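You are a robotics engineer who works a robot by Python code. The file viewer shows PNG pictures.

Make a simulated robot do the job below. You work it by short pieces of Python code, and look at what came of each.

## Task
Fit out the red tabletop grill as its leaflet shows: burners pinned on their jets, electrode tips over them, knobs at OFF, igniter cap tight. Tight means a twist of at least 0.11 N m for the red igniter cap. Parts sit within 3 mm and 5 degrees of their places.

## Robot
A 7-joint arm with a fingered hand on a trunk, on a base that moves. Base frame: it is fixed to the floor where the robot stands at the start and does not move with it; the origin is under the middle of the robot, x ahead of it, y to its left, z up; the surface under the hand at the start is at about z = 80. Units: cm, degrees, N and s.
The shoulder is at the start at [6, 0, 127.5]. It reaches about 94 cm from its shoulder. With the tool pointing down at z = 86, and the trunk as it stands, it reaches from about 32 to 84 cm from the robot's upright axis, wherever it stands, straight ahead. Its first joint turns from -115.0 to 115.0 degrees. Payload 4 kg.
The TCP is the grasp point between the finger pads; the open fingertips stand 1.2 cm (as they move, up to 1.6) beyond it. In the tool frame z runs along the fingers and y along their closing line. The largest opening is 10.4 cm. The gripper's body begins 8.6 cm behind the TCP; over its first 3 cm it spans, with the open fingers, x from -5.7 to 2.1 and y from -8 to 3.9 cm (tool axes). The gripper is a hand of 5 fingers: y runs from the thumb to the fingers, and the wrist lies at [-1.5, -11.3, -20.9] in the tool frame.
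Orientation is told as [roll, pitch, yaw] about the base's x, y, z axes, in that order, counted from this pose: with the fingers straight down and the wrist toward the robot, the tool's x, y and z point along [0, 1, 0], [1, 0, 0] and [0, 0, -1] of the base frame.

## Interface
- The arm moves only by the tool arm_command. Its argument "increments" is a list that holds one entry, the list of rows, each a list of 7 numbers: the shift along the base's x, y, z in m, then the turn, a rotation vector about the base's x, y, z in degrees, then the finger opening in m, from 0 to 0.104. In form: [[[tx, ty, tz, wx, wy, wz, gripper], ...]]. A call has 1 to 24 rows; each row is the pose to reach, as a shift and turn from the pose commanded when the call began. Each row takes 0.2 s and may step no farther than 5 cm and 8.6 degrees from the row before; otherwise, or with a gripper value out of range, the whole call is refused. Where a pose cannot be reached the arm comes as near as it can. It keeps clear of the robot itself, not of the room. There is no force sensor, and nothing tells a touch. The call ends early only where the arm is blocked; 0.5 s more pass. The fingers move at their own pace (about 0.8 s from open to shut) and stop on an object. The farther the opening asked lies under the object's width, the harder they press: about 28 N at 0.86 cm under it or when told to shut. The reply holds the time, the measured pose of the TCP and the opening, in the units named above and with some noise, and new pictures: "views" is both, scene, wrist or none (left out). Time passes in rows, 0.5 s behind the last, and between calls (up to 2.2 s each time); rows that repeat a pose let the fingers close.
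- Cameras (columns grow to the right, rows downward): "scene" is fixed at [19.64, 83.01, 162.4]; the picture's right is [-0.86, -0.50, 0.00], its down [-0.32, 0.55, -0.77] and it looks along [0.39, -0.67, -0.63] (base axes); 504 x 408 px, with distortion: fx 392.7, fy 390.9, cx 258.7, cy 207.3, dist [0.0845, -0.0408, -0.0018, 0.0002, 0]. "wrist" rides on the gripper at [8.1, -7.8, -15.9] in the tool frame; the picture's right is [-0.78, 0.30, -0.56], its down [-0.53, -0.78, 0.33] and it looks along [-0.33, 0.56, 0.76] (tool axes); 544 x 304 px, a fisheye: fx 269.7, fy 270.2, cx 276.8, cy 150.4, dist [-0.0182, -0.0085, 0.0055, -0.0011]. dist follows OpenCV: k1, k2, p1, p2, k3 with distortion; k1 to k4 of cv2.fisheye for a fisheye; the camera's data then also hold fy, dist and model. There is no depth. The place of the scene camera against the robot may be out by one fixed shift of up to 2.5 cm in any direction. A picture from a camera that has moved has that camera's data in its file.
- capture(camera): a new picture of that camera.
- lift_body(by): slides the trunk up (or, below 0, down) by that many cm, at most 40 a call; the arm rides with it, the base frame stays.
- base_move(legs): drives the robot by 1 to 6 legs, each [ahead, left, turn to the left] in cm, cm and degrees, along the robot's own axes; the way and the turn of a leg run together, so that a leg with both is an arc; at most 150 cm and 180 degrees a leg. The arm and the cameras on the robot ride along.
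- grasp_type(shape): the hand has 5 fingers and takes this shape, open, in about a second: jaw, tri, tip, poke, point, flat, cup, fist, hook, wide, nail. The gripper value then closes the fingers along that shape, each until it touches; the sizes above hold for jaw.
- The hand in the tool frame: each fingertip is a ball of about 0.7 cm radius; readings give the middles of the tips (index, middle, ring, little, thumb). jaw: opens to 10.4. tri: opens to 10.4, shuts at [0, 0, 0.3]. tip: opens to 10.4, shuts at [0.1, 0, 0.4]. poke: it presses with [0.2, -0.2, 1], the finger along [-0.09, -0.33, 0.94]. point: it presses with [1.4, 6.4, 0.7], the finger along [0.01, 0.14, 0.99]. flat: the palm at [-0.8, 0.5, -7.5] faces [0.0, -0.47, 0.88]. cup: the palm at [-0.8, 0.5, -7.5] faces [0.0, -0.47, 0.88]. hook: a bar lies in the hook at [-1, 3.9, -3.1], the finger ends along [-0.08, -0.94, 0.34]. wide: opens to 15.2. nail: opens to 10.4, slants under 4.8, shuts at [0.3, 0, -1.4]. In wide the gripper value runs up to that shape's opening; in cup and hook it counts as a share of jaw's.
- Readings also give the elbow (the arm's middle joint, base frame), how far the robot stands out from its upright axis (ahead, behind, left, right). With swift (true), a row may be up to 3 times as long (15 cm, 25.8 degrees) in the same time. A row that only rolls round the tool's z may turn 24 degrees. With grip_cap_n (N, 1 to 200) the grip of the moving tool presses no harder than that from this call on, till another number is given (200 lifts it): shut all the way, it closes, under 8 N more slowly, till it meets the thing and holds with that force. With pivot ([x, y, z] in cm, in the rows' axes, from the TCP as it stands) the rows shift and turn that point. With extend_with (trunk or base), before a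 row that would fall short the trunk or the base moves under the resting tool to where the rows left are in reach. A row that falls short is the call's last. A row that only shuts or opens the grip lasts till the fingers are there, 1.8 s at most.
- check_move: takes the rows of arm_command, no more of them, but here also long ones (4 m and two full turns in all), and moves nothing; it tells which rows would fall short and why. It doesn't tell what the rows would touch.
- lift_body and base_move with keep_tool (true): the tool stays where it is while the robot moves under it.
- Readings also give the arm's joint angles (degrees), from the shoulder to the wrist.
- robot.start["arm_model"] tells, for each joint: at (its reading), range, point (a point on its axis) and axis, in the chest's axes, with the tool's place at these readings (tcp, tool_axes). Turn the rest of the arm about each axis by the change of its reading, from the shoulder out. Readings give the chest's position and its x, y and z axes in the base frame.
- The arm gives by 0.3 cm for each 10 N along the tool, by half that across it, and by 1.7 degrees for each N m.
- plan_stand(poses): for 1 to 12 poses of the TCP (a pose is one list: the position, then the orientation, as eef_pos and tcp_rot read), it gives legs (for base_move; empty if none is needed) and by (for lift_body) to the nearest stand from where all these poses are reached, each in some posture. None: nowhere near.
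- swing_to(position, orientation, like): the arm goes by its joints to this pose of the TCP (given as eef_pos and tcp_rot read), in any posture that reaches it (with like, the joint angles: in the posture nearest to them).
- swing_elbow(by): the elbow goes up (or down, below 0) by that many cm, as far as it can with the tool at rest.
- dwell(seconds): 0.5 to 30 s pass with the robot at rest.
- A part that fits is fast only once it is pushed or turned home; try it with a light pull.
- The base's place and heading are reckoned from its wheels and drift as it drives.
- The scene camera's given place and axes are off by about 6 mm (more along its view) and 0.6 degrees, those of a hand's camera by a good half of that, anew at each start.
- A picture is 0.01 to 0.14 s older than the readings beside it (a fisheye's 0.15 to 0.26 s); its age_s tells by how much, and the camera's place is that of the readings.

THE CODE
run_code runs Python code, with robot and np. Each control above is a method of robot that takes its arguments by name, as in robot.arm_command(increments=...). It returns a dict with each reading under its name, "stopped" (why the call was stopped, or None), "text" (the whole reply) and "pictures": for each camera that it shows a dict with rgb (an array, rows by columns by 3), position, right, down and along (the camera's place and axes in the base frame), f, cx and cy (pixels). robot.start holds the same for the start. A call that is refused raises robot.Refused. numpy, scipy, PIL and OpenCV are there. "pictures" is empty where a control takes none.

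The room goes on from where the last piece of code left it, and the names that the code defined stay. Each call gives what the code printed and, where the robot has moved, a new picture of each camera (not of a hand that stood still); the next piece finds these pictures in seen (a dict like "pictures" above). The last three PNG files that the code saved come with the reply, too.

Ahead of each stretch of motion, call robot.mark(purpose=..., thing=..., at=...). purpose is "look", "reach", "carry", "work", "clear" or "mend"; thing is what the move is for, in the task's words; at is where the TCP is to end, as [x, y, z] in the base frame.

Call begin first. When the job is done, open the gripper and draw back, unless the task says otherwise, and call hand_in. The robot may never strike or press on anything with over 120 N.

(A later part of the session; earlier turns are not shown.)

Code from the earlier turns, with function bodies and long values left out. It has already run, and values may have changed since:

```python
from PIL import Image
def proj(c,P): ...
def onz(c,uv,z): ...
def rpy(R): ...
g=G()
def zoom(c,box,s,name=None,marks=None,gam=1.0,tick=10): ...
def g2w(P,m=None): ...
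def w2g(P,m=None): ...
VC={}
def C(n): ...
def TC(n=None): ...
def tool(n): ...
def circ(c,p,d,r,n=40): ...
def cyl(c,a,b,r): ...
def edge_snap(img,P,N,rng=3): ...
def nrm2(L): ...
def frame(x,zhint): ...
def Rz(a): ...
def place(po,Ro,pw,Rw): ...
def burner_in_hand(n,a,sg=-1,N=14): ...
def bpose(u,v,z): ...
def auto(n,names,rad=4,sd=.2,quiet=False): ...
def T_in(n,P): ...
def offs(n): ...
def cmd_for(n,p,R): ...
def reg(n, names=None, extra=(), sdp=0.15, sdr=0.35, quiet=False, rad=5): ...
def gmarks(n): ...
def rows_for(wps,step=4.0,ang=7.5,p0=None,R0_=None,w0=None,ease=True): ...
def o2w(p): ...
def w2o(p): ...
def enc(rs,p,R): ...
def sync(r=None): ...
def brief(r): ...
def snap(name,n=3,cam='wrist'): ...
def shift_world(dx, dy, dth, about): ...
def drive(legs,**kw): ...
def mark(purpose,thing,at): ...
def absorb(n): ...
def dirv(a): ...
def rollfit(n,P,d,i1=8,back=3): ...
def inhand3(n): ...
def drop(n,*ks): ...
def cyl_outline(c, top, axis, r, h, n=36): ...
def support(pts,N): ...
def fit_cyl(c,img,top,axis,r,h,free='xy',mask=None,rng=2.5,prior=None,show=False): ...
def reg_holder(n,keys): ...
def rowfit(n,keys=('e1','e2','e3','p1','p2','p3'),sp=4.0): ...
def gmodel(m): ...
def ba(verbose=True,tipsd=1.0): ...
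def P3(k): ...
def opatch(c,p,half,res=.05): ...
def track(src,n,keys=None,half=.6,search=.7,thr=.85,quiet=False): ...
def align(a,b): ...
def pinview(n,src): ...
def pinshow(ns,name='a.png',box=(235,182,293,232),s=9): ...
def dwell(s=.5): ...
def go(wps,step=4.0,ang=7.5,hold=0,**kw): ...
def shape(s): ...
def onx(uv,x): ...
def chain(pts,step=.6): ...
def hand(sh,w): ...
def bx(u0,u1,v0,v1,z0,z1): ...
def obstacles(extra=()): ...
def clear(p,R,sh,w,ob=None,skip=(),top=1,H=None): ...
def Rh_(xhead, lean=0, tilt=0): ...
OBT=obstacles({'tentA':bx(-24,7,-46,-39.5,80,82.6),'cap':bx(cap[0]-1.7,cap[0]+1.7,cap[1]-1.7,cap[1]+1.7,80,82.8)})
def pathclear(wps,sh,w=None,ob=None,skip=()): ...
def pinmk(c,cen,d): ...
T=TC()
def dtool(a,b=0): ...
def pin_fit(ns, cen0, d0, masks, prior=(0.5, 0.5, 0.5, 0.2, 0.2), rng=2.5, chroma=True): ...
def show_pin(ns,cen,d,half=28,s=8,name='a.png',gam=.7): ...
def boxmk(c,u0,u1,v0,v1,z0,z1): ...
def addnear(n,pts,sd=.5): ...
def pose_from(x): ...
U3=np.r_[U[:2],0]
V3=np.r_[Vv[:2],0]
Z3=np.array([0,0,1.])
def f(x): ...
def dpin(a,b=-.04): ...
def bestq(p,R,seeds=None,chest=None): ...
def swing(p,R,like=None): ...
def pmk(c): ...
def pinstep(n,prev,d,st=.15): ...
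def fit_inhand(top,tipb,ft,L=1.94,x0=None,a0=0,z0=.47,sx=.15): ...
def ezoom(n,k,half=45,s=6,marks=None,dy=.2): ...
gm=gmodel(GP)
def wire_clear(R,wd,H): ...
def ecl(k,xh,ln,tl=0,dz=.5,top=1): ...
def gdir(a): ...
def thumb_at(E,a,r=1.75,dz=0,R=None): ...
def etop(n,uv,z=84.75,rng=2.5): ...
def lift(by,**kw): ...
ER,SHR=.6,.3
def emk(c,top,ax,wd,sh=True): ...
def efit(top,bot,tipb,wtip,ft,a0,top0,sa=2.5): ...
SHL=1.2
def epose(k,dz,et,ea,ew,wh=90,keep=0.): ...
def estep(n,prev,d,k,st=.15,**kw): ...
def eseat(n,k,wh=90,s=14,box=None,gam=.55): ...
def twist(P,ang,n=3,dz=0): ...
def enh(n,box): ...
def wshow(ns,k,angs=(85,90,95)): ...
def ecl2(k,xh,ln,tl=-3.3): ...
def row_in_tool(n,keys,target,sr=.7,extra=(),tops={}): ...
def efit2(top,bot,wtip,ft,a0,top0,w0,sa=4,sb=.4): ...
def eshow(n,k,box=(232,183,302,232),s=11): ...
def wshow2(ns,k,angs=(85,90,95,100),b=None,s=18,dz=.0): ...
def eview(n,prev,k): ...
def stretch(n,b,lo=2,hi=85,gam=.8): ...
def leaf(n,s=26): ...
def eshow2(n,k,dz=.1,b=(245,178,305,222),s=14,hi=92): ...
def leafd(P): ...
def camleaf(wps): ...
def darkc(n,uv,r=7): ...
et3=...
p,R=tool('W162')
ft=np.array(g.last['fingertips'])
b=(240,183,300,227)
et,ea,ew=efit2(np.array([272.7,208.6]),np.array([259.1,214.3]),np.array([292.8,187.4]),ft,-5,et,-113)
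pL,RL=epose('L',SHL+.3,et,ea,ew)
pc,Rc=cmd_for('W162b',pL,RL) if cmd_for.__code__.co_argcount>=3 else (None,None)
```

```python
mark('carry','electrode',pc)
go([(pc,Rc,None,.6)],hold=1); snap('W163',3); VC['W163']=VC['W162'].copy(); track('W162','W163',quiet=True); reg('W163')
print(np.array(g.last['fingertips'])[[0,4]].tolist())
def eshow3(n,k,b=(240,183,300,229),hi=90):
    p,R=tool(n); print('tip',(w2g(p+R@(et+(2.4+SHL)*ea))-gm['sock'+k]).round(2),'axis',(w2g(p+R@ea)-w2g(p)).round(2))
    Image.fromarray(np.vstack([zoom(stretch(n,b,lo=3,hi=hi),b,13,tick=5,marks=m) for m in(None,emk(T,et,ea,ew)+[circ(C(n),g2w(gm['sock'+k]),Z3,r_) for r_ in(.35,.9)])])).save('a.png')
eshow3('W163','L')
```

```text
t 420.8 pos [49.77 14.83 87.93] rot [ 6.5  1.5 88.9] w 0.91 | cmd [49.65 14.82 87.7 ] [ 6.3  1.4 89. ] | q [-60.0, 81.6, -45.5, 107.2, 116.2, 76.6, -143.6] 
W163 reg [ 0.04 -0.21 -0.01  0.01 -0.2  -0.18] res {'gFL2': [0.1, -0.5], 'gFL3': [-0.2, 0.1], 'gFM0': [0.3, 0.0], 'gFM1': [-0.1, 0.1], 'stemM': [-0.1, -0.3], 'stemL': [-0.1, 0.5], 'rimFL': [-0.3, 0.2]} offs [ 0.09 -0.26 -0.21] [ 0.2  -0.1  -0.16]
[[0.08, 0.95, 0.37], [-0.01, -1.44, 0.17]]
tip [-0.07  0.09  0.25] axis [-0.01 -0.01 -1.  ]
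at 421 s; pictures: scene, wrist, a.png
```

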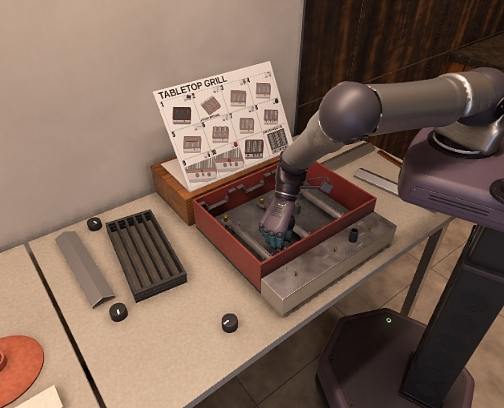

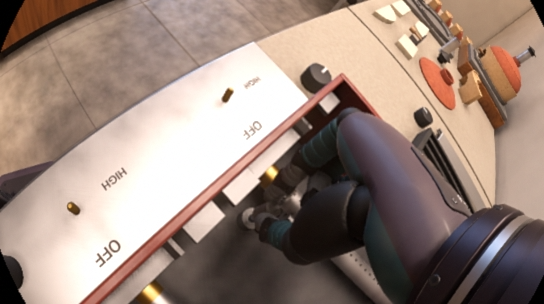

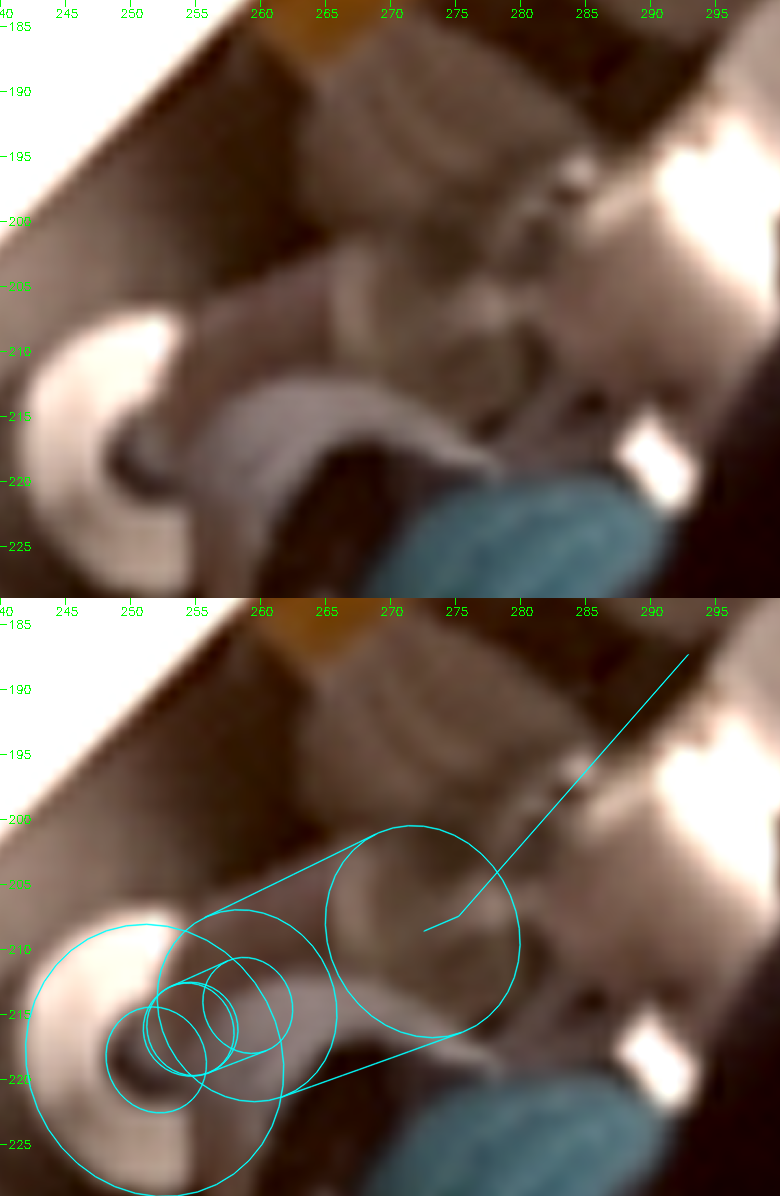

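```python
d=.06*U3-.1*V3
go([(g.p+d-.1*Z3,None,None,.2),(g.p+d-.55*Z3,None,None,.2)],hold=1); snap('W164'); VC['W164']=VC['W163'].copy(); track('W163','W164',quiet=True); reg('W164')
print(np.array(g.last['fingertips'])[[0,4]].tolist()); eshow3('W164','L')
```

```text
t 422.1 pos [49.85 14.75 87.19] rot [ 6.5  1.5 88.9] w 0.91 | cmd [49.67 14.71 87.15] [ 6.3  1.4 89. ] | q [-59.4, 82.4, -45.1, 106.6, 116.6, 76.5, -144.0] 
W164 reg [-0.02 -0.05 -0.05 -0.22  0.   -0.04] res {'gFL2': [0.4, -1.1], 'gFL3': [-0.4, 0.3], 'gFM0': [0.2, 0.0], 'gFM1': [-0.1, 0.2], 'stemM': [0.2, -0.3], 'stemL': [-0.3, 0.6], 'rimFL': [-0.2, 0.3]} offs [ 0.01 -0.16 -0.22] [ 0.24 -0.09 -0.01]
[[0.08, 0.95, 0.37], [-0.01, -1.44, 0.17]]
tip [ 0.11 -0.07 -0.29] axis [-0.01 -0.01 -1.  ]
at 422 s; pictures: scene, wrist, a.png
```

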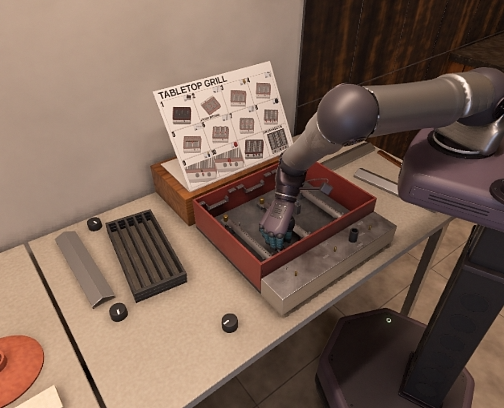

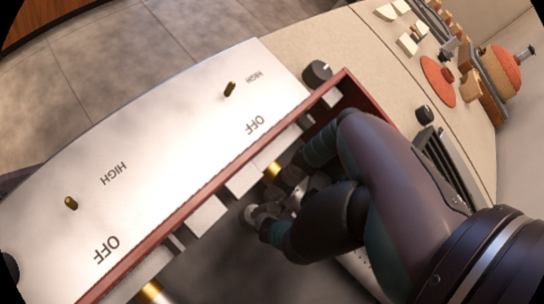

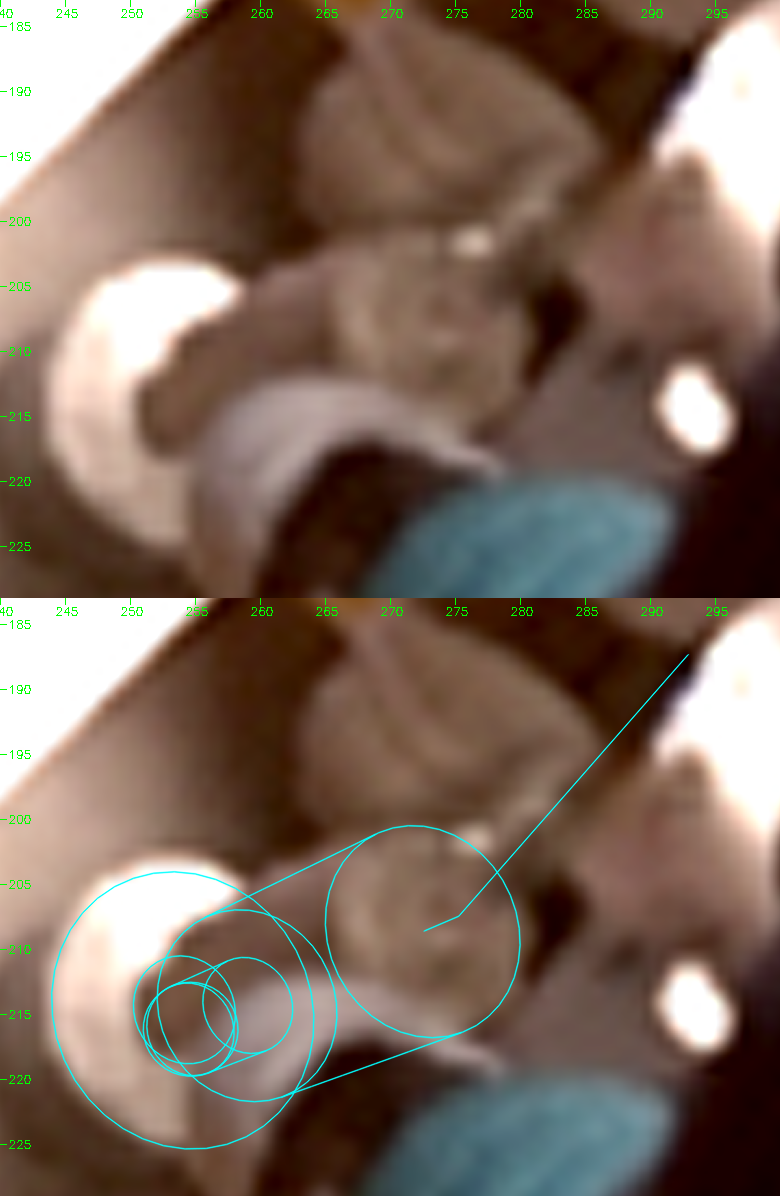

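```python
d=-.05*U3+.04*V3
mark('work','electrode',g.p+d-1.4*Z3)
go([(g.p+d-.85*Z3,None,None,.25)],hold=1); eview('W165','W164','L'); eshow2('W165','L',0,b=(240,183,300,227),hi=88)
```

```text
t 423.4 pos [49.75 14.81 86.42] rot [ 6.5  1.5 88.9] w 0.91 | cmd [49.64 14.77 86.3 ] [ 6.3  1.4 89. ] | q [-59.5, 83.4, -44.8, 106.0, 117.4, 76.4, -144.0] 
W165 reg [-0.07 -0.14 -0.05 -0.16 -0.09 -0.19] res {'gFL2': [1.3, -2.0], 'gFL3': [-0.6, 0.3], 'gFM0': [0.1, 0.1], 'gFM1': [-0.2, 0.1], 'stemM': [0.3, -0.3], 'stemL': [-0.4, 0.6], 'rimFL': [-0.5, 0.3]} offs [-0.01 -0.19 -0.26] [ 0.29 -0.02  0.04]
[[0.08, 0.95, 0.37], [-0.01, -1.44, 0.17]]
axis in tool [-0.021 -0.233  0.357] tcp z 86.56
at 423 s; pictures: scene, wrist, a.png
```

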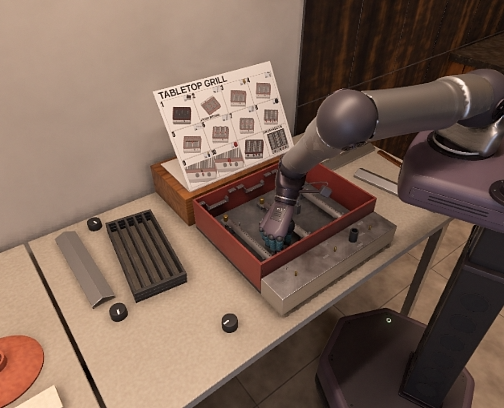

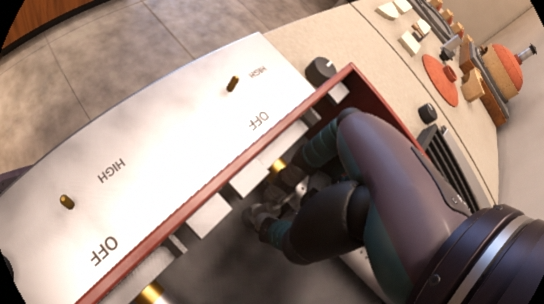

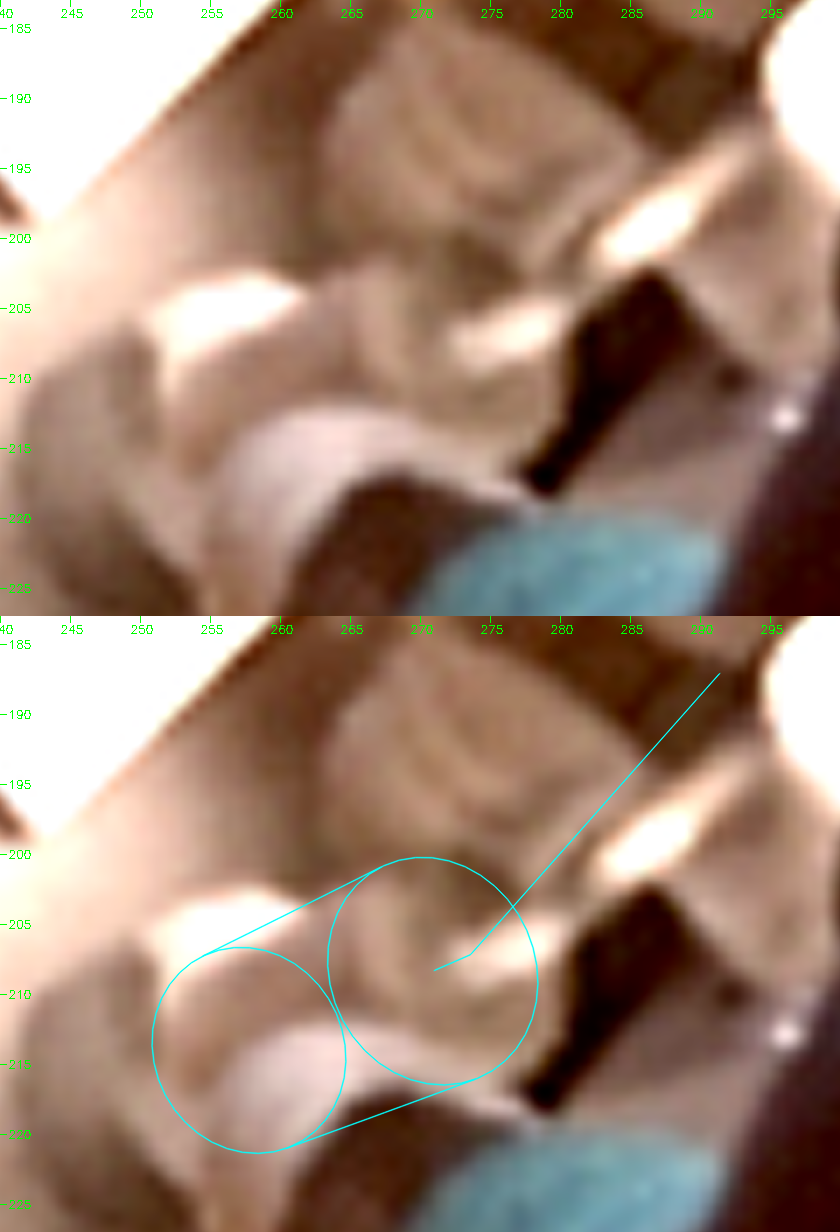

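```python
drop('W165','gFL2'); reg('W165')
def wfit(n,k,top_px,pts,dz=0):
    c=C(n); z=gm['sock'+k][2]+2.4+dz; t=onz(c,np.array(top_px,float),z); W=np.array([w2g(onz(c,np.array(q,float),z+.42))-w2g(t) for q in pts])
    print('top',(w2g(t)-gm['sock'+k]).round(2),'headings',np.degrees(np.arctan2(W[:,1],W[:,0])).round(1),'len',np.hypot(W[:,0],W[:,1]).round(2))
wfit('W165','L',(272.8,208.7),[(286,199),(293,193.6)],.2)
```

```text
W165 reg [-0.06 -0.07  0.01 -0.02 -0.21 -0.06] res {'gFL3': [-0.3, 0.0], 'gFM0': [0.4, -0.1], 'gFM1': [-0.0, 0.1], 'stemM': [-0.0, -0.3], 'stemL': [-0.2, 0.3], 'rimFL': [-0.1, -0.2]} offs [-0.   -0.21 -0.17] [ 0.2  -0.23  0.04]
top [ 0.05 -0.05  2.6 ] headings [81.4 80.8] len [1.11 1.87]
at 423 s; pictures: none, as the robot has not moved
```

```python
p,R=tool('W165'); axw=g2w(gm['sockL'])+(g.p-p)
Rn=Rz(9)@g.R; pn=axw+Rz(9)@(g.p-axw); pn[2]=g.p[2]
print(clear(p-.5*Z3,Rz(9)@R,'tip',1.,OBT,top=3))
mark('work','electrode',pn-.7*Z3)
go([(pn,Rn,None,1),(pn-.3*Z3,Rn,None,.3)],hold=1); eview('W166','W165','L'); eshow2('W166','L',0,b=(240,183,300,227),hi=88)
```

```text
[(('index', 'burnL'), 0.07), (('index', 'tlFL'), 0.16), (('index', 'sockL'), 0.63)]
t 424.9 pos [49.67 14.68 86.18] rot [ 6.6  1.8 98.1] w 0.93 | cmd [49.6  14.76 86.  ] [ 6.3  1.4 98. ] | q [-59.3, 84.4, -46.1, 102.6, 111.8, 78.7, -147.4] 
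W166 reg [ 0.03 -0.12  0.12 -0.01 -0.15  0.07] res {'gFL3': [-0.2, -0.1], 'gFM0': [0.3, 0.2], 'gFM1': [-0.0, 0.0], 'stemM': [0.1, -0.8], 'stemL': [-0.5, 0.4], 'rimFL': [-0.1, -0.3]} offs [ 0.04 -0.18 -0.28] [ 0.35 -0.31 -0.12]
[[0.08, 0.95, 0.37], [-0.01, -1.44, 0.17]]
axis in tool [-0.081 -0.222  0.35 ] tcp z 86.28
at 425 s; pictures: scene, wrist, a.png
```

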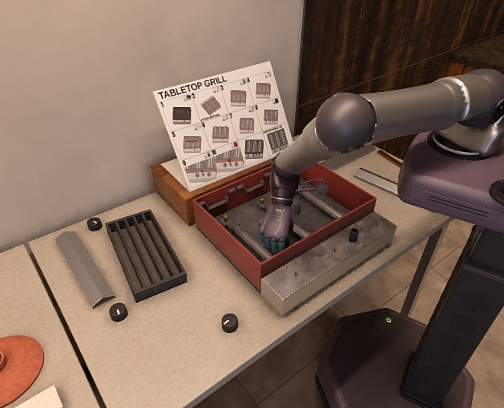

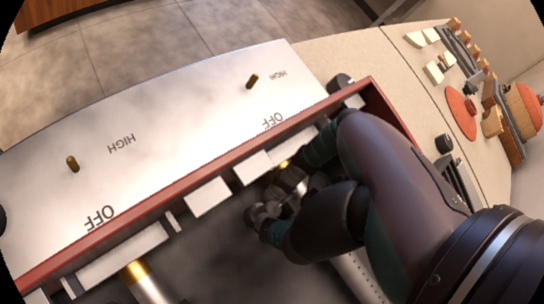

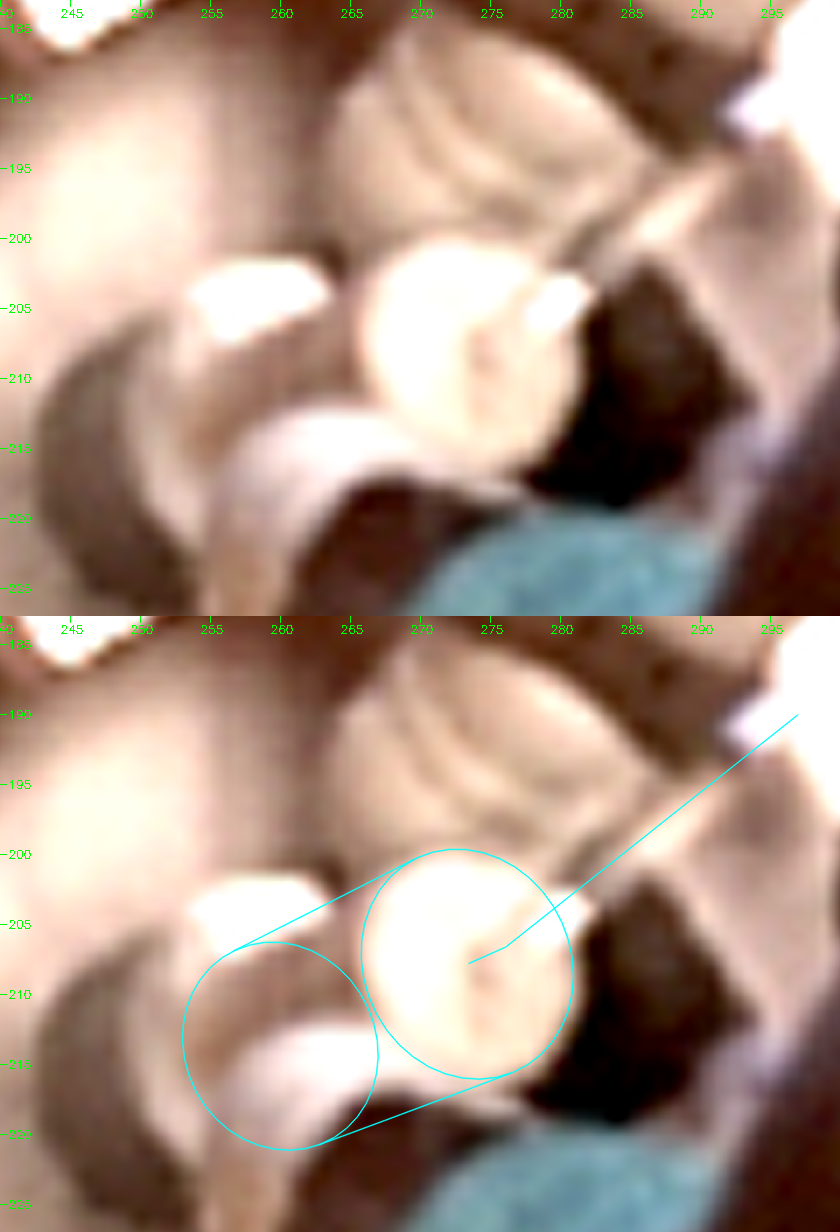

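```python
pL0=g.p.copy()
go([(pL0-.6*Z3,None,None,.3)],hold=1,grip_cap_n=7); eview('W167','W166','L'); eshow2('W167','L',0,b=(240,183,300,227),hi=92); im1=np.array(Image.open('a.png'))[616:]
go([(pL0+.25*Z3,None,None,.3)],hold=1); eview('W168','W167','L'); eshow2('W168','L',0,b=(240,183,300,227),hi=92); im2=np.array(Image.open('a.png'))[616:]
Image.fromarray(np.vstack([im1,im2])).save('a.png')
```

```text
t 426.1 pos [49.59 14.74 85.92] rot [ 6.6  1.5 98.2] w 0.55 | cmd [49.6  14.76 85.4 ] [ 6.3  1.4 98. ] | q [-59.4, 85.5, -46.2, 102.0, 112.7, 79.0, -147.3] 
W167 reg [ 0.05 -0.04  0.07 -0.09 -0.14  0.12] res {'gFL3': [-0.2, -0.0], 'gFM0': [0.3, 0.1], 'gFM1': [-0.0, 0.0], 'stemM': [0.1, -0.9], 'stemL': [-0.5, 0.4], 'rimFL': [-0.1, -0.3]} offs [ 0.1  -0.24 -0.51] [ 0.24 -0.24 -0.08]
[[0.24, 0.82, 0.41], [0.14, -1.47, 0.28]]
axis in tool [-0.128 -0.299  0.346] tcp z 85.91
t 427.6 pos [49.65 14.8  86.42] rot [ 6.7  1.8 98.1] w 0.78 | cmd [49.6  14.76 86.25] [ 6.3  1.4 98. ] | q [-59.6, 84.7, -46.4, 102.6, 112.1, 79.1, -147.3] 
W168 reg [-0.08 -0.    0.09 -0.03 -0.12  0.1 ] res {'gFL3': [-0.3, -0.0], 'gFM0': [0.3, 0.1], 'gFM1': [-0.0, 0.0], 'stemM': [0.3, -0.6], 'stemL': [-0.4, 0.2], 'rimFL': [-0.0, -0.3]} offs [ 0.07 -0.18 -0.02] [ 0.36 -0.29 -0.09]
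[[0.21, 0.73, 0.51], [-0.01, -1.39, 0.32]]
axis in tool [-0.109 -0.227  0.347] tcp z 86.27
at 428 s; pictures: scene, wrist, a.png
```

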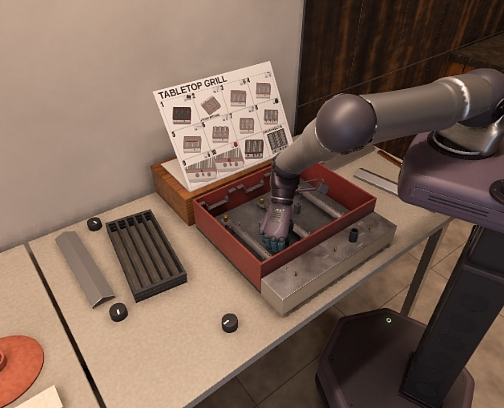

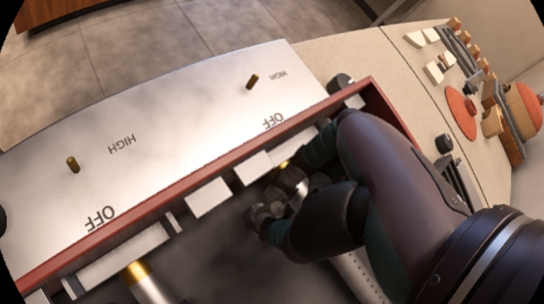

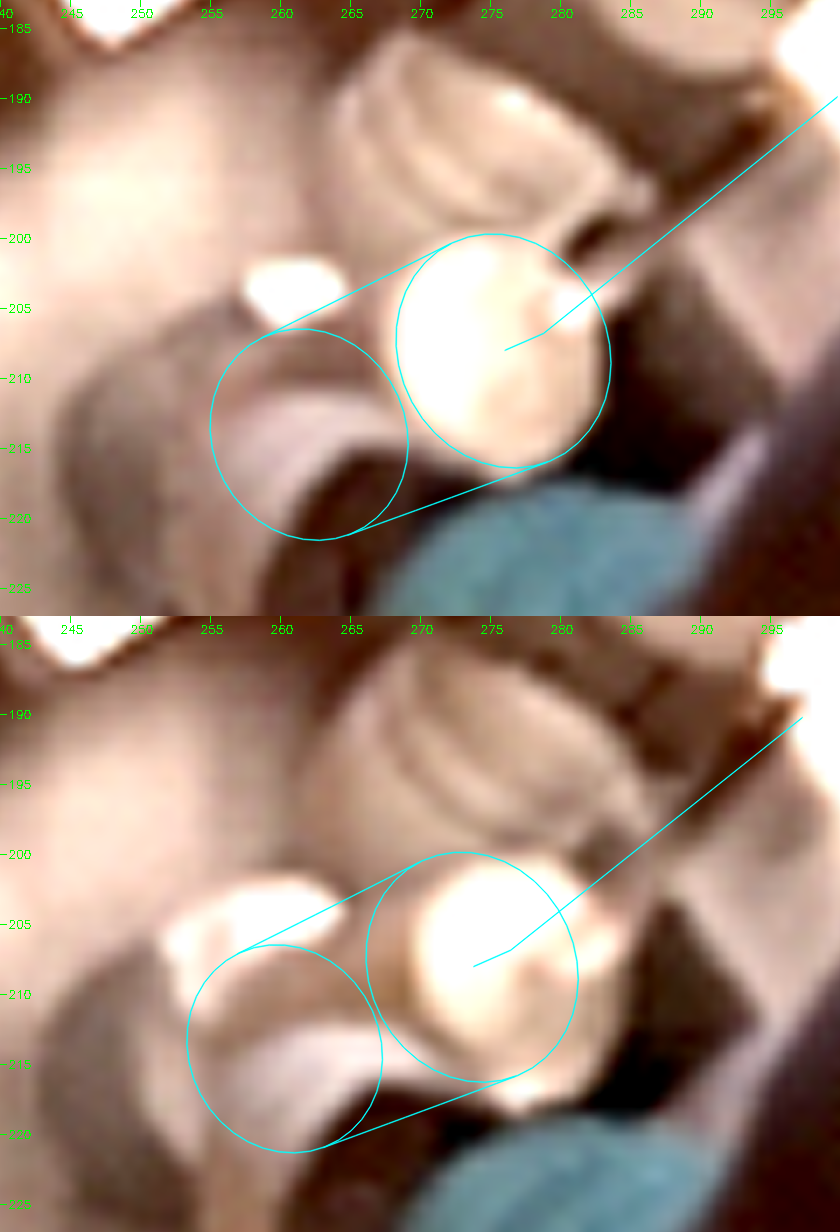

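```python
xw=g.R[:,0]*np.array([1,1,0]); xw/=np.linalg.norm(xw); yw=g.R[:,1]*np.array([1,1,0]); yw/=np.linalg.norm(yw)
mark('clear','electrode',pL0+.4*Z3)
go([(pL0-.3*Z3,None,None,.5)],hold=0,grip_cap_n=4)
go([(None,None,2.0)],hold=0)
go([(pL0+.45*Z3-.15*yw,None,2.3,.6)],hold=1)
eview('W169','W168','L'); eshow2('W169','L',0,b=(240,183,300,227),hi=92)
```

```text
t 428.5 pos [49.67 14.82 85.98] rot [ 6.7  1.7 98.1] w 0.72 | cmd [49.6  14.76 85.7 ] [ 6.3  1.4 98. ] | q [-59.3, 85.1, -46.1, 102.2, 112.4, 78.8, -147.4] 
t 429.9 pos [49.65 14.68 85.84] rot [ 6.7  1.7 98. ] w 2.01 | cmd [49.6  14.76 85.7 ] [ 6.3  1.4 98. ] | q [-59.3, 85.2, -46.0, 102.1, 112.4, 78.8, -147.4] 
t 430.9 pos [49.62 14.63 86.57] rot [ 6.7  1.8 98.1] w 2.3 | cmd [49.62 14.62 86.45] [ 6.3  1.4 98. ] | q [-59.4, 84.3, -46.4, 103.0, 111.8, 79.0, -147.4] 
W169 reg [-0.09  0.09  0.11 -0.12 -0.1   0.07] res {'gFL3': [-0.2, -0.1], 'gFM0': [0.2, 0.1], 'gFM1': [-0.1, 0.1], 'stemM': [0.4, -0.5], 'stemL': [-0.4, 0.1], 'rimFL': [-0.0, -0.2]} offs [ 0.1  -0.24 -0.04] [ 0.38 -0.25 -0.05]
[[-0.01, 1.89, 0.39], [0.0, -1.88, 0.31]]
axis in tool [-0.125 -0.139  0.342] tcp z 86.49
at 431 s; pictures: scene, wrist, a.png
```

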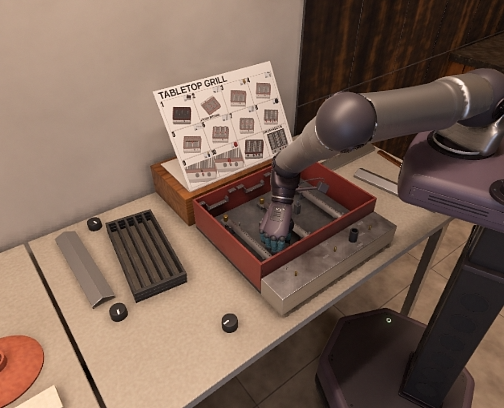

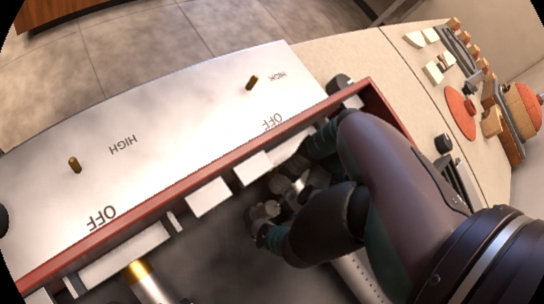

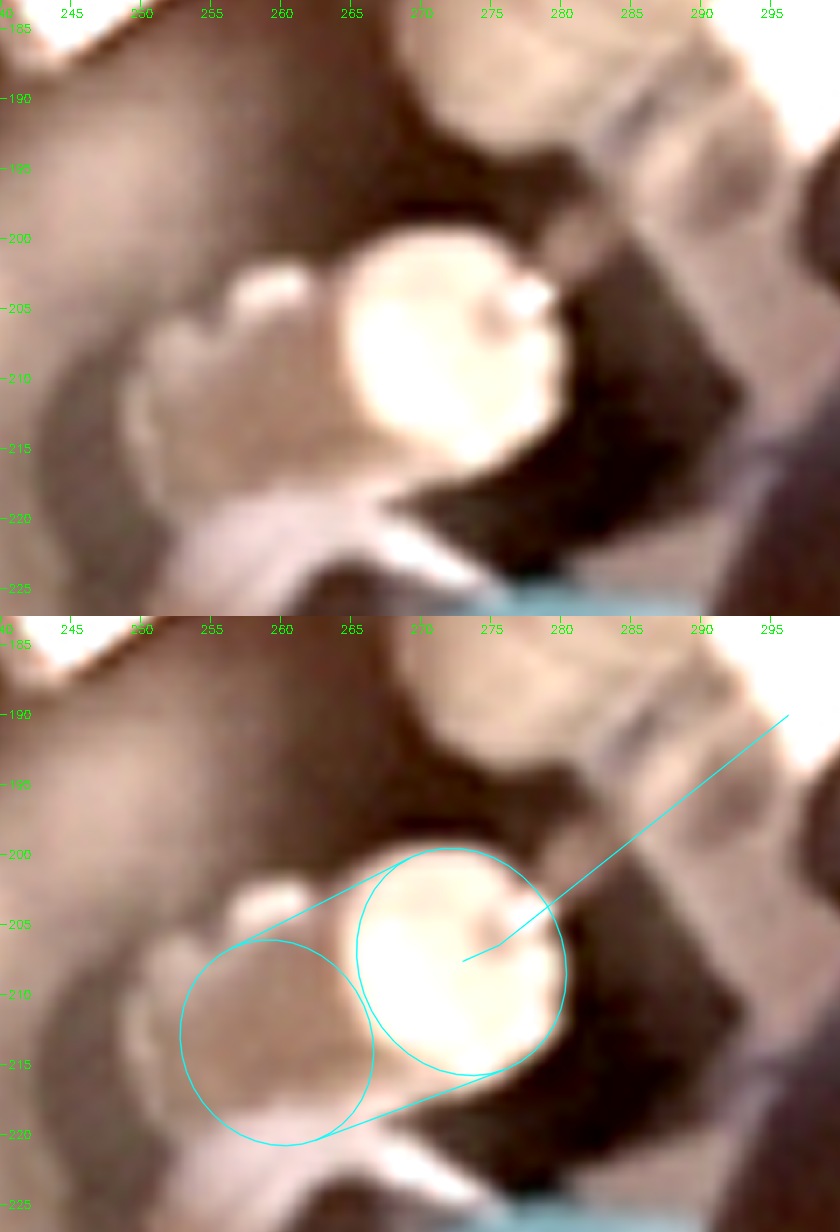

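```python
snap('W169b',5); VC['W169b']=VC['W169'].copy(); track('W169','W169b',quiet=True); reg('W169b')
b=(260,178,305,218); top=g2w(gm['sockL'])+2.4*Z3
Image.fromarray(np.vstack([zoom(stretch('W169b',b,lo=1,hi=97,gam=.7),b,16,tick=5,marks=m) for m in(None,[mm for a in(90,95,100,105) for mm in emk(C('W169b'),top,-Z3,gdir(a),False)[-1:]])])).save('a.png')
```

```text
W169b reg [-0.09  0.08  0.11 -0.13 -0.12  0.07] res {'gFL3': [-0.2, -0.0], 'gFM0': [0.2, 0.1], 'gFM1': [-0.0, 0.1], 'stemM': [0.4, -0.6], 'stemL': [-0.4, 0.1], 'rimFL': [-0.0, -0.2]} offs [ 0.1  -0.23 -0.05] [ 0.41 -0.25 -0.05]
at 431 s; pictures: a.png
```

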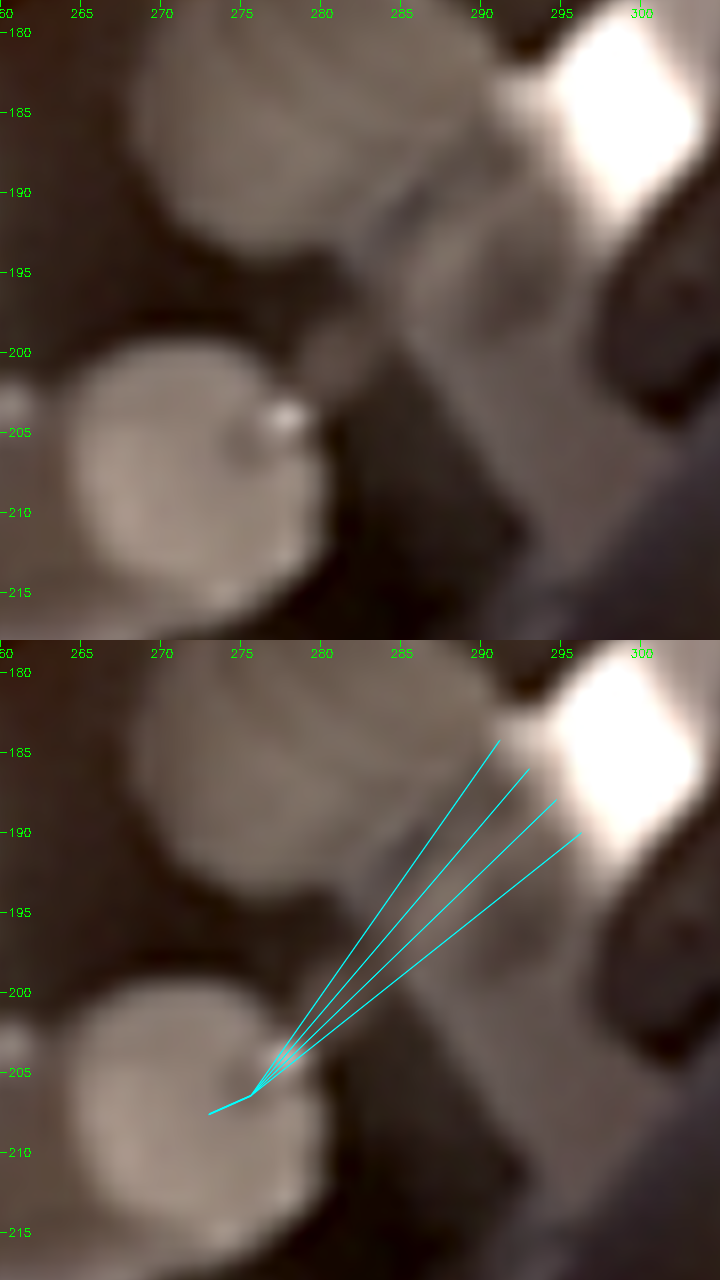

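```python
p,R=tool('W169b'); ax=g2w(gm['sockL']); a_t=R.T@(np.array([ax[0],ax[1],p[2]-.35])-p)
d=R@(a_t-np.array([.03,-.1,a_t[2]])); d[2]=0; print(d)
mark('mend','electrode',g.p+d)
go([(g.p+d,None,1.8,.3)],hold=0)
go([(None,None,0)],hold=1,grip_cap_n=3)
eview('W170','W169','L'); snap('W170b',4); VC['W170b']=VC['W170'].copy(); track('W170','W170b',quiet=True); reg('W170b')
def wshow3(n,k,b=(260,178,305,222),angs=(85,90,95,100),hi=97):
    top=g2w(gm['sock'+k])+2.4*Z3
    Image.fromarray(np.vstack([zoom(stretch(n,b,lo=1,hi=hi,gam=.7),b,14,tick=5,marks=m) for m in(None,[mm for a in angs for mm in emk(C(n),top,-Z3,gdir(a),False)[-1:]]+[circ(C(n),top,Z3,ER)])])).save('a.png')
wshow3('W170b','L')
```

```text
[ 0.159 -0.013  0.   ]
t 431.9 pos [49.75 14.54 86.62] rot [ 6.5  1.7 98.2] w 1.68 | cmd [49.78 14.6  86.45] [ 6.3  1.4 98. ] | q [-59.2, 84.3, -46.5, 102.7, 111.5, 79.1, -147.3] 
t 433.4 pos [49.72 14.52 86.59] rot [ 6.5  1.7 98.2] w 0.65 | cmd [49.78 14.6  86.45] [ 6.3  1.4 98. ] | q [-59.2, 84.3, -46.5, 102.7, 111.5, 79.1, -147.3] 
W170 reg [-0.07  0.03  0.13 -0.05 -0.08  0.03] res {'gFL3': [-0.2, 0.0], 'gFM0': [0.3, 0.1], 'gFM1': [-0.1, 0.0], 'stemM': [0.4, -0.4], 'stemL': [-0.4, 0.1], 'rimFL': [-0.0, -0.2]} offs [ 0.13 -0.18 -0.1 ] [ 0.38 -0.23 -0.18]
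[[0.14, 1.17, 0.54], [-0.02, -1.06, 0.32]]
axis in tool [-0.011 -0.05   0.353] tcp z 86.55
W170b reg [-0.06  0.03  0.13 -0.07 -0.11  0.04] res {'gFL3': [-0.2, 0.0], 'gFM0': [0.3, 0.1], 'gFM1': [-0.1, 0.0], 'stemM': [0.3, -0.5], 'stemL': [-0.5, 0.2], 'rimFL': [-0.0, -0.3]} offs [ 0.13 -0.17 -0.1 ] [ 0.41 -0.24 -0.17]
at 433 s; pictures: scene, wrist, a.png
```

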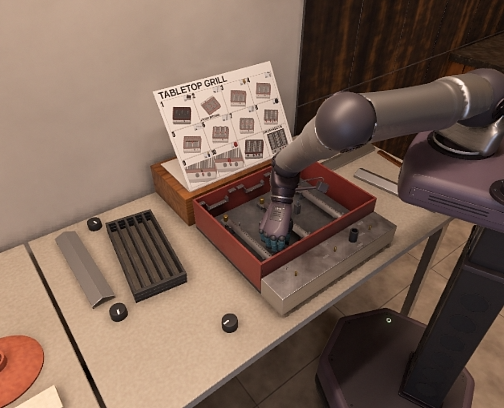

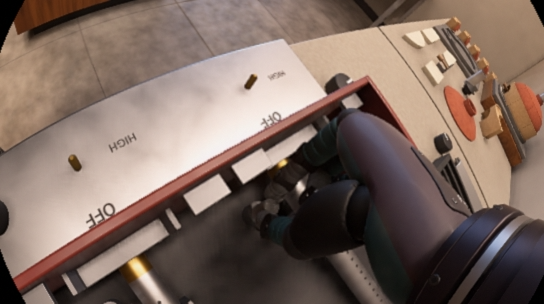

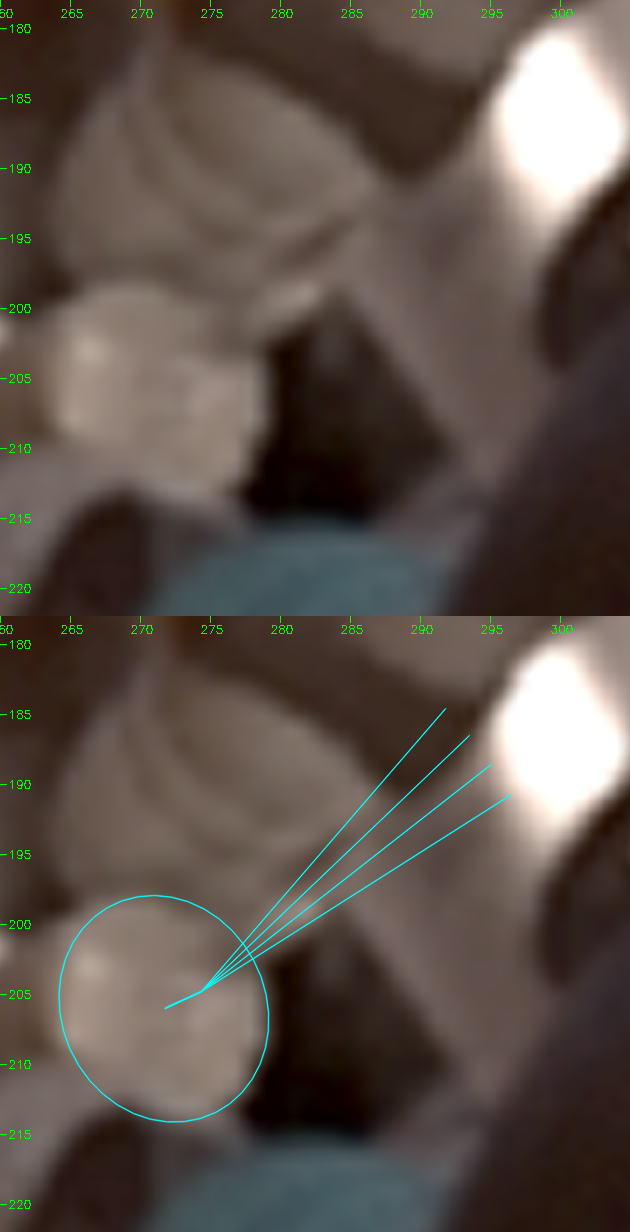

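```python
p,R=tool('W170b'); axw=g2w(gm['sockL'])+(g.p-p)
Rn=Rz(-4.5)@g.R; pn=axw+Rz(-4.5)@(g.p-axw); pn[2]=g.p[2]-.15
mark('mend','electrode',pn)
go([(pn,Rn,None,1)],hold=0)
go([(None,None,2.2)],hold=1)
eview('W171','W170','L'); snap('W171b',4); VC['W171b']=VC['W171'].copy(); track('W171','W171b',quiet=True); reg('W171b'); wshow3('W171b','L')
```

```text
t 434.4 pos [49.82 14.57 86.48] rot [ 6.5  1.7 93.7] w 0.65 | cmd [49.78 14.6  86.3 ] [ 6.3  1.4 93.5] | q [-59.6, 84.4, -46.1, 104.1, 114.8, 78.1, -145.5] 
t 435.8 pos [49.75 14.74 86.45] rot [ 6.5  1.7 93.6] w 2.17 | cmd [49.78 14.6  86.3 ] [ 6.3  1.4 93.5] | q [-59.5, 84.5, -46.0, 104.1, 114.9, 78.0, -145.5] 
W171 reg [-0.11  0.03  0.03 -0.   -0.08 -0.02] res {'gFL3': [-0.2, 0.1], 'gFM0': [0.5, -0.0], 'gFM1': [-0.1, 0.1], 'stemM': [0.3, -0.3], 'stemL': [-0.3, 0.0], 'rimFL': [-0.0, -0.2]} offs [ 0.04 -0.25 -0.04] [ 0.39 -0.13 -0.06]
[[-0.01, 1.85, 0.33], [-0.06, -2.09, 0.28]]
axis in tool [ 0.084 -0.113  0.365] tcp z 86.34
W171b reg [-0.11  0.03  0.04  0.   -0.06 -0.04] res {'gFL3': [-0.3, 0.1], 'gFM0': [0.5, -0.0], 'gFM1': [-0.2, 0.1], 'stemM': [0.3, -0.2], 'stemL': [-0.3, 0.0], 'rimFL': [-0.0, -0.2]} offs [ 0.04 -0.25 -0.03] [ 0.37 -0.11 -0.07]
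at 436 s; pictures: scene, wrist, a.png
```

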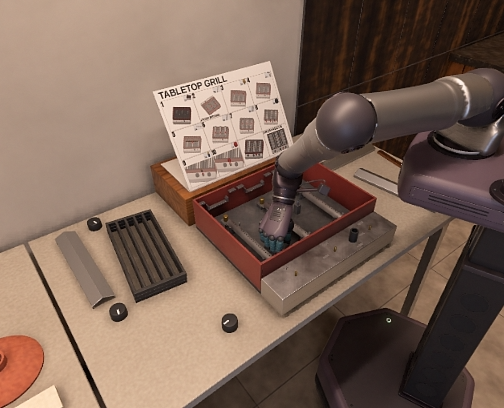

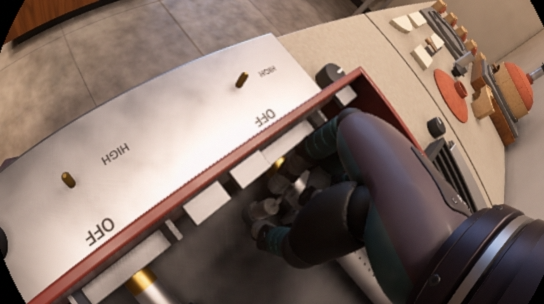

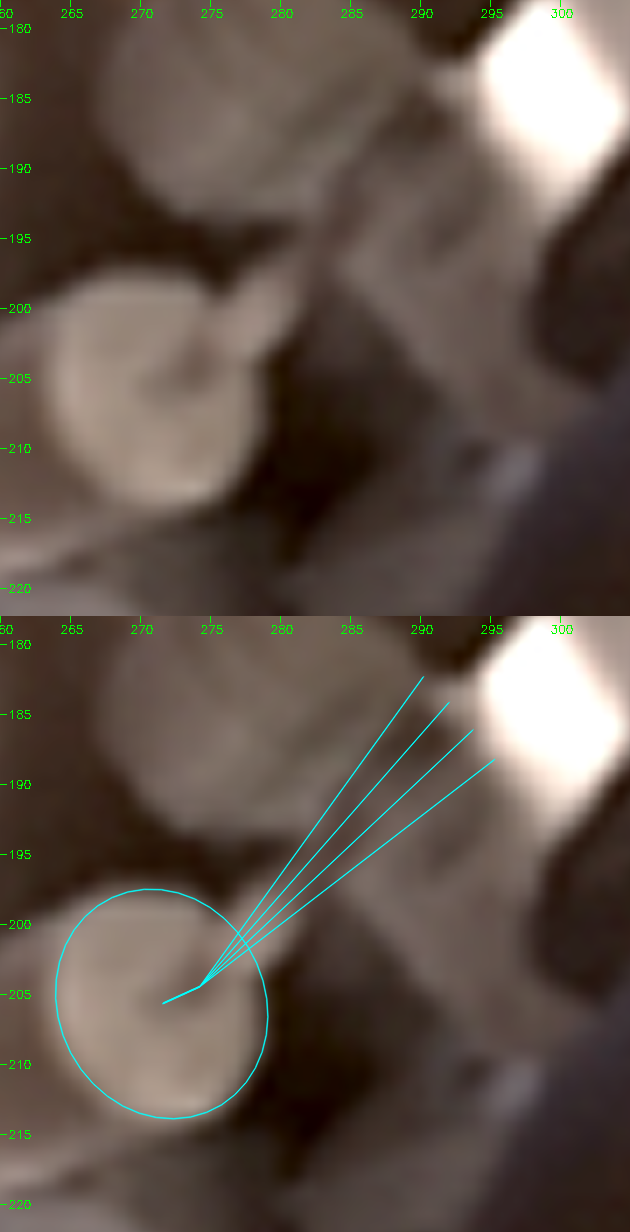

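```python
go([(None,None,0)],hold=0,grip_cap_n=3.5); print(np.array(g.last['fingertips'])[[0,4]].tolist())
p,R=tool('W171b'); axw=g2w(gm['sockL'])+(g.p-p)
Rn=Rz(-6)@g.R; pn=axw+Rz(-6)@(g.p-axw); pn[2]=g.p[2]+.25
mark('mend','electrode',pn)
go([(g.p+.25*Z3,None,None,.3),(pn,Rn,None,1)],hold=1)
eview('W172','W171','L'); snap('W172b',4); VC['W172b']=VC['W172'].copy(); track('W172','W172b',quiet=True); reg('W172b'); wshow3('W172b','L',angs=(80,85,90))
```

```text
t 437.1 pos [49.92 14.56 86.52] rot [ 6.5  1.7 93.6] w 0.38 | cmd [49.78 14.6  86.3 ] [ 6.3  1.4 93.5] | q [-59.5, 84.4, -46.1, 104.1, 114.8, 78.1, -145.5] 
[[0.11, 1.05, 0.51], [-0.02, -1.28, 0.32]]
t 438.4 pos [49.8  14.49 86.68] rot [ 6.3  1.5 87.5] w 0.45 | cmd [49.8  14.59 86.55] [ 6.3  1.4 87.5] | q [-59.4, 83.1, -44.8, 106.7, 118.2, 76.1, -143.8] 
W172 reg [-0.04  0.11  0.06 -0.02 -0.29 -0.49] res {'gFL3': [-0.3, 0.2], 'gFM0': [0.7, -0.1], 'gFM1': [-0.2, -0.0], 'stemM': [0.1, -0.1], 'stemL': [-0.4, -0.1], 'rimFL': [-0.3, -0.1]} offs [ 0.02 -0.17 -0.14] [ 0.33  0.13 -0.56]
[[0.13, 0.88, 0.57], [-0.02, -1.43, 0.3]]
axis in tool [ 0.114 -0.032  0.366] tcp z 86.69
W172b reg [-0.03  0.11  0.06 -0.02 -0.29 -0.48] res {'gFL3': [-0.3, 0.2], 'gFM0': [0.8, -0.0], 'gFM1': [-0.2, -0.0], 'stemM': [0.2, -0.1], 'stemL': [-0.4, -0.2], 'rimFL': [-0.3, -0.1]} offs [ 0.01 -0.16 -0.13] [ 0.33  0.12 -0.55]
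at 438 s; pictures: scene, wrist, a.png
```

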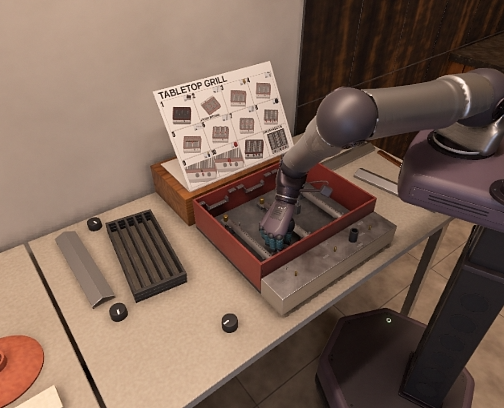

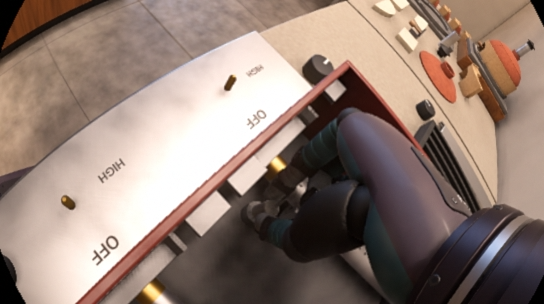

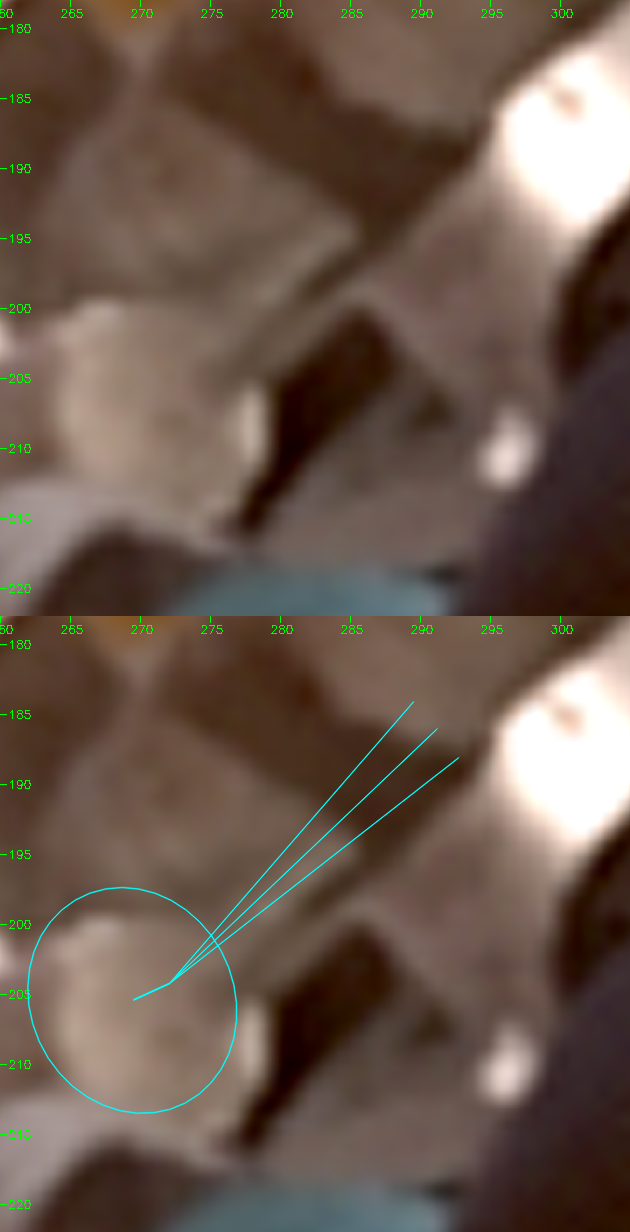

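```python
p,R=tool('W172b'); axw=g2w(gm['sockL'])+(g.p-p)
yw=g.R[:,1]*np.array([1,1,0]); yw/=np.linalg.norm(yw)
Rn=Rz(1.5)@g.R; pn=axw+Rz(1.5)@(g.p-axw)+.12*yw; pn[2]=g.p[2]-.42
go([(pn,Rn,None,.5)],hold=0)
go([(None,None,2.2)],hold=1)
eview('W173','W172','L'); snap('W173b',4); VC['W173b']=VC['W173'].copy(); track('W173','W173b',quiet=True); reg('W173b'); wshow3('W173b','L',angs=(85,90,95))
```

```text
t 439.1 pos [49.85 14.62 86.3 ] rot [ 6.4  1.6 88.8] w 0.5 | cmd [49.8  14.71 86.13] [ 6.3  1.4 89. ] | q [-59.3, 83.6, -44.7, 105.8, 117.6, 76.2, -144.2] 
t 440.4 pos [49.68 14.72 86.36] rot [ 6.4  1.6 88.9] w 2.26 | cmd [49.8  14.71 86.13] [ 6.3  1.4 89. ] | q [-59.3, 83.7, -44.7, 105.7, 117.6, 76.2, -144.3] 
W173 reg [ 0.   -0.07  0.08  0.01 -0.02 -0.04] res {'gFL3': [-0.2, 0.1], 'gFM0': [0.7, -0.1], 'gFM1': [-0.2, 0.0], 'stemM': [0.2, -0.2], 'stemL': [-0.3, 0.1], 'rimFL': [-0.1, -0.1]} offs [ 0.01 -0.17 -0.13] [0.15 0.07 0.06]
[[0.04, 2.01, 0.32], [-0.02, -1.82, 0.3]]
axis in tool [ 0.117 -0.161  0.369] tcp z 86.26
W173b reg [-0.   -0.07  0.08  0.01 -0.01 -0.04] res {'gFL3': [-0.2, 0.1], 'gFM0': [0.7, -0.1], 'gFM1': [-0.2, 0.0], 'stemM': [0.2, -0.2], 'stemL': [-0.3, 0.1], 'rimFL': [-0.1, -0.1]} offs [ 0.01 -0.17 -0.13] [0.15 0.08 0.06]
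at 440 s; pictures: scene, wrist, a.png
```

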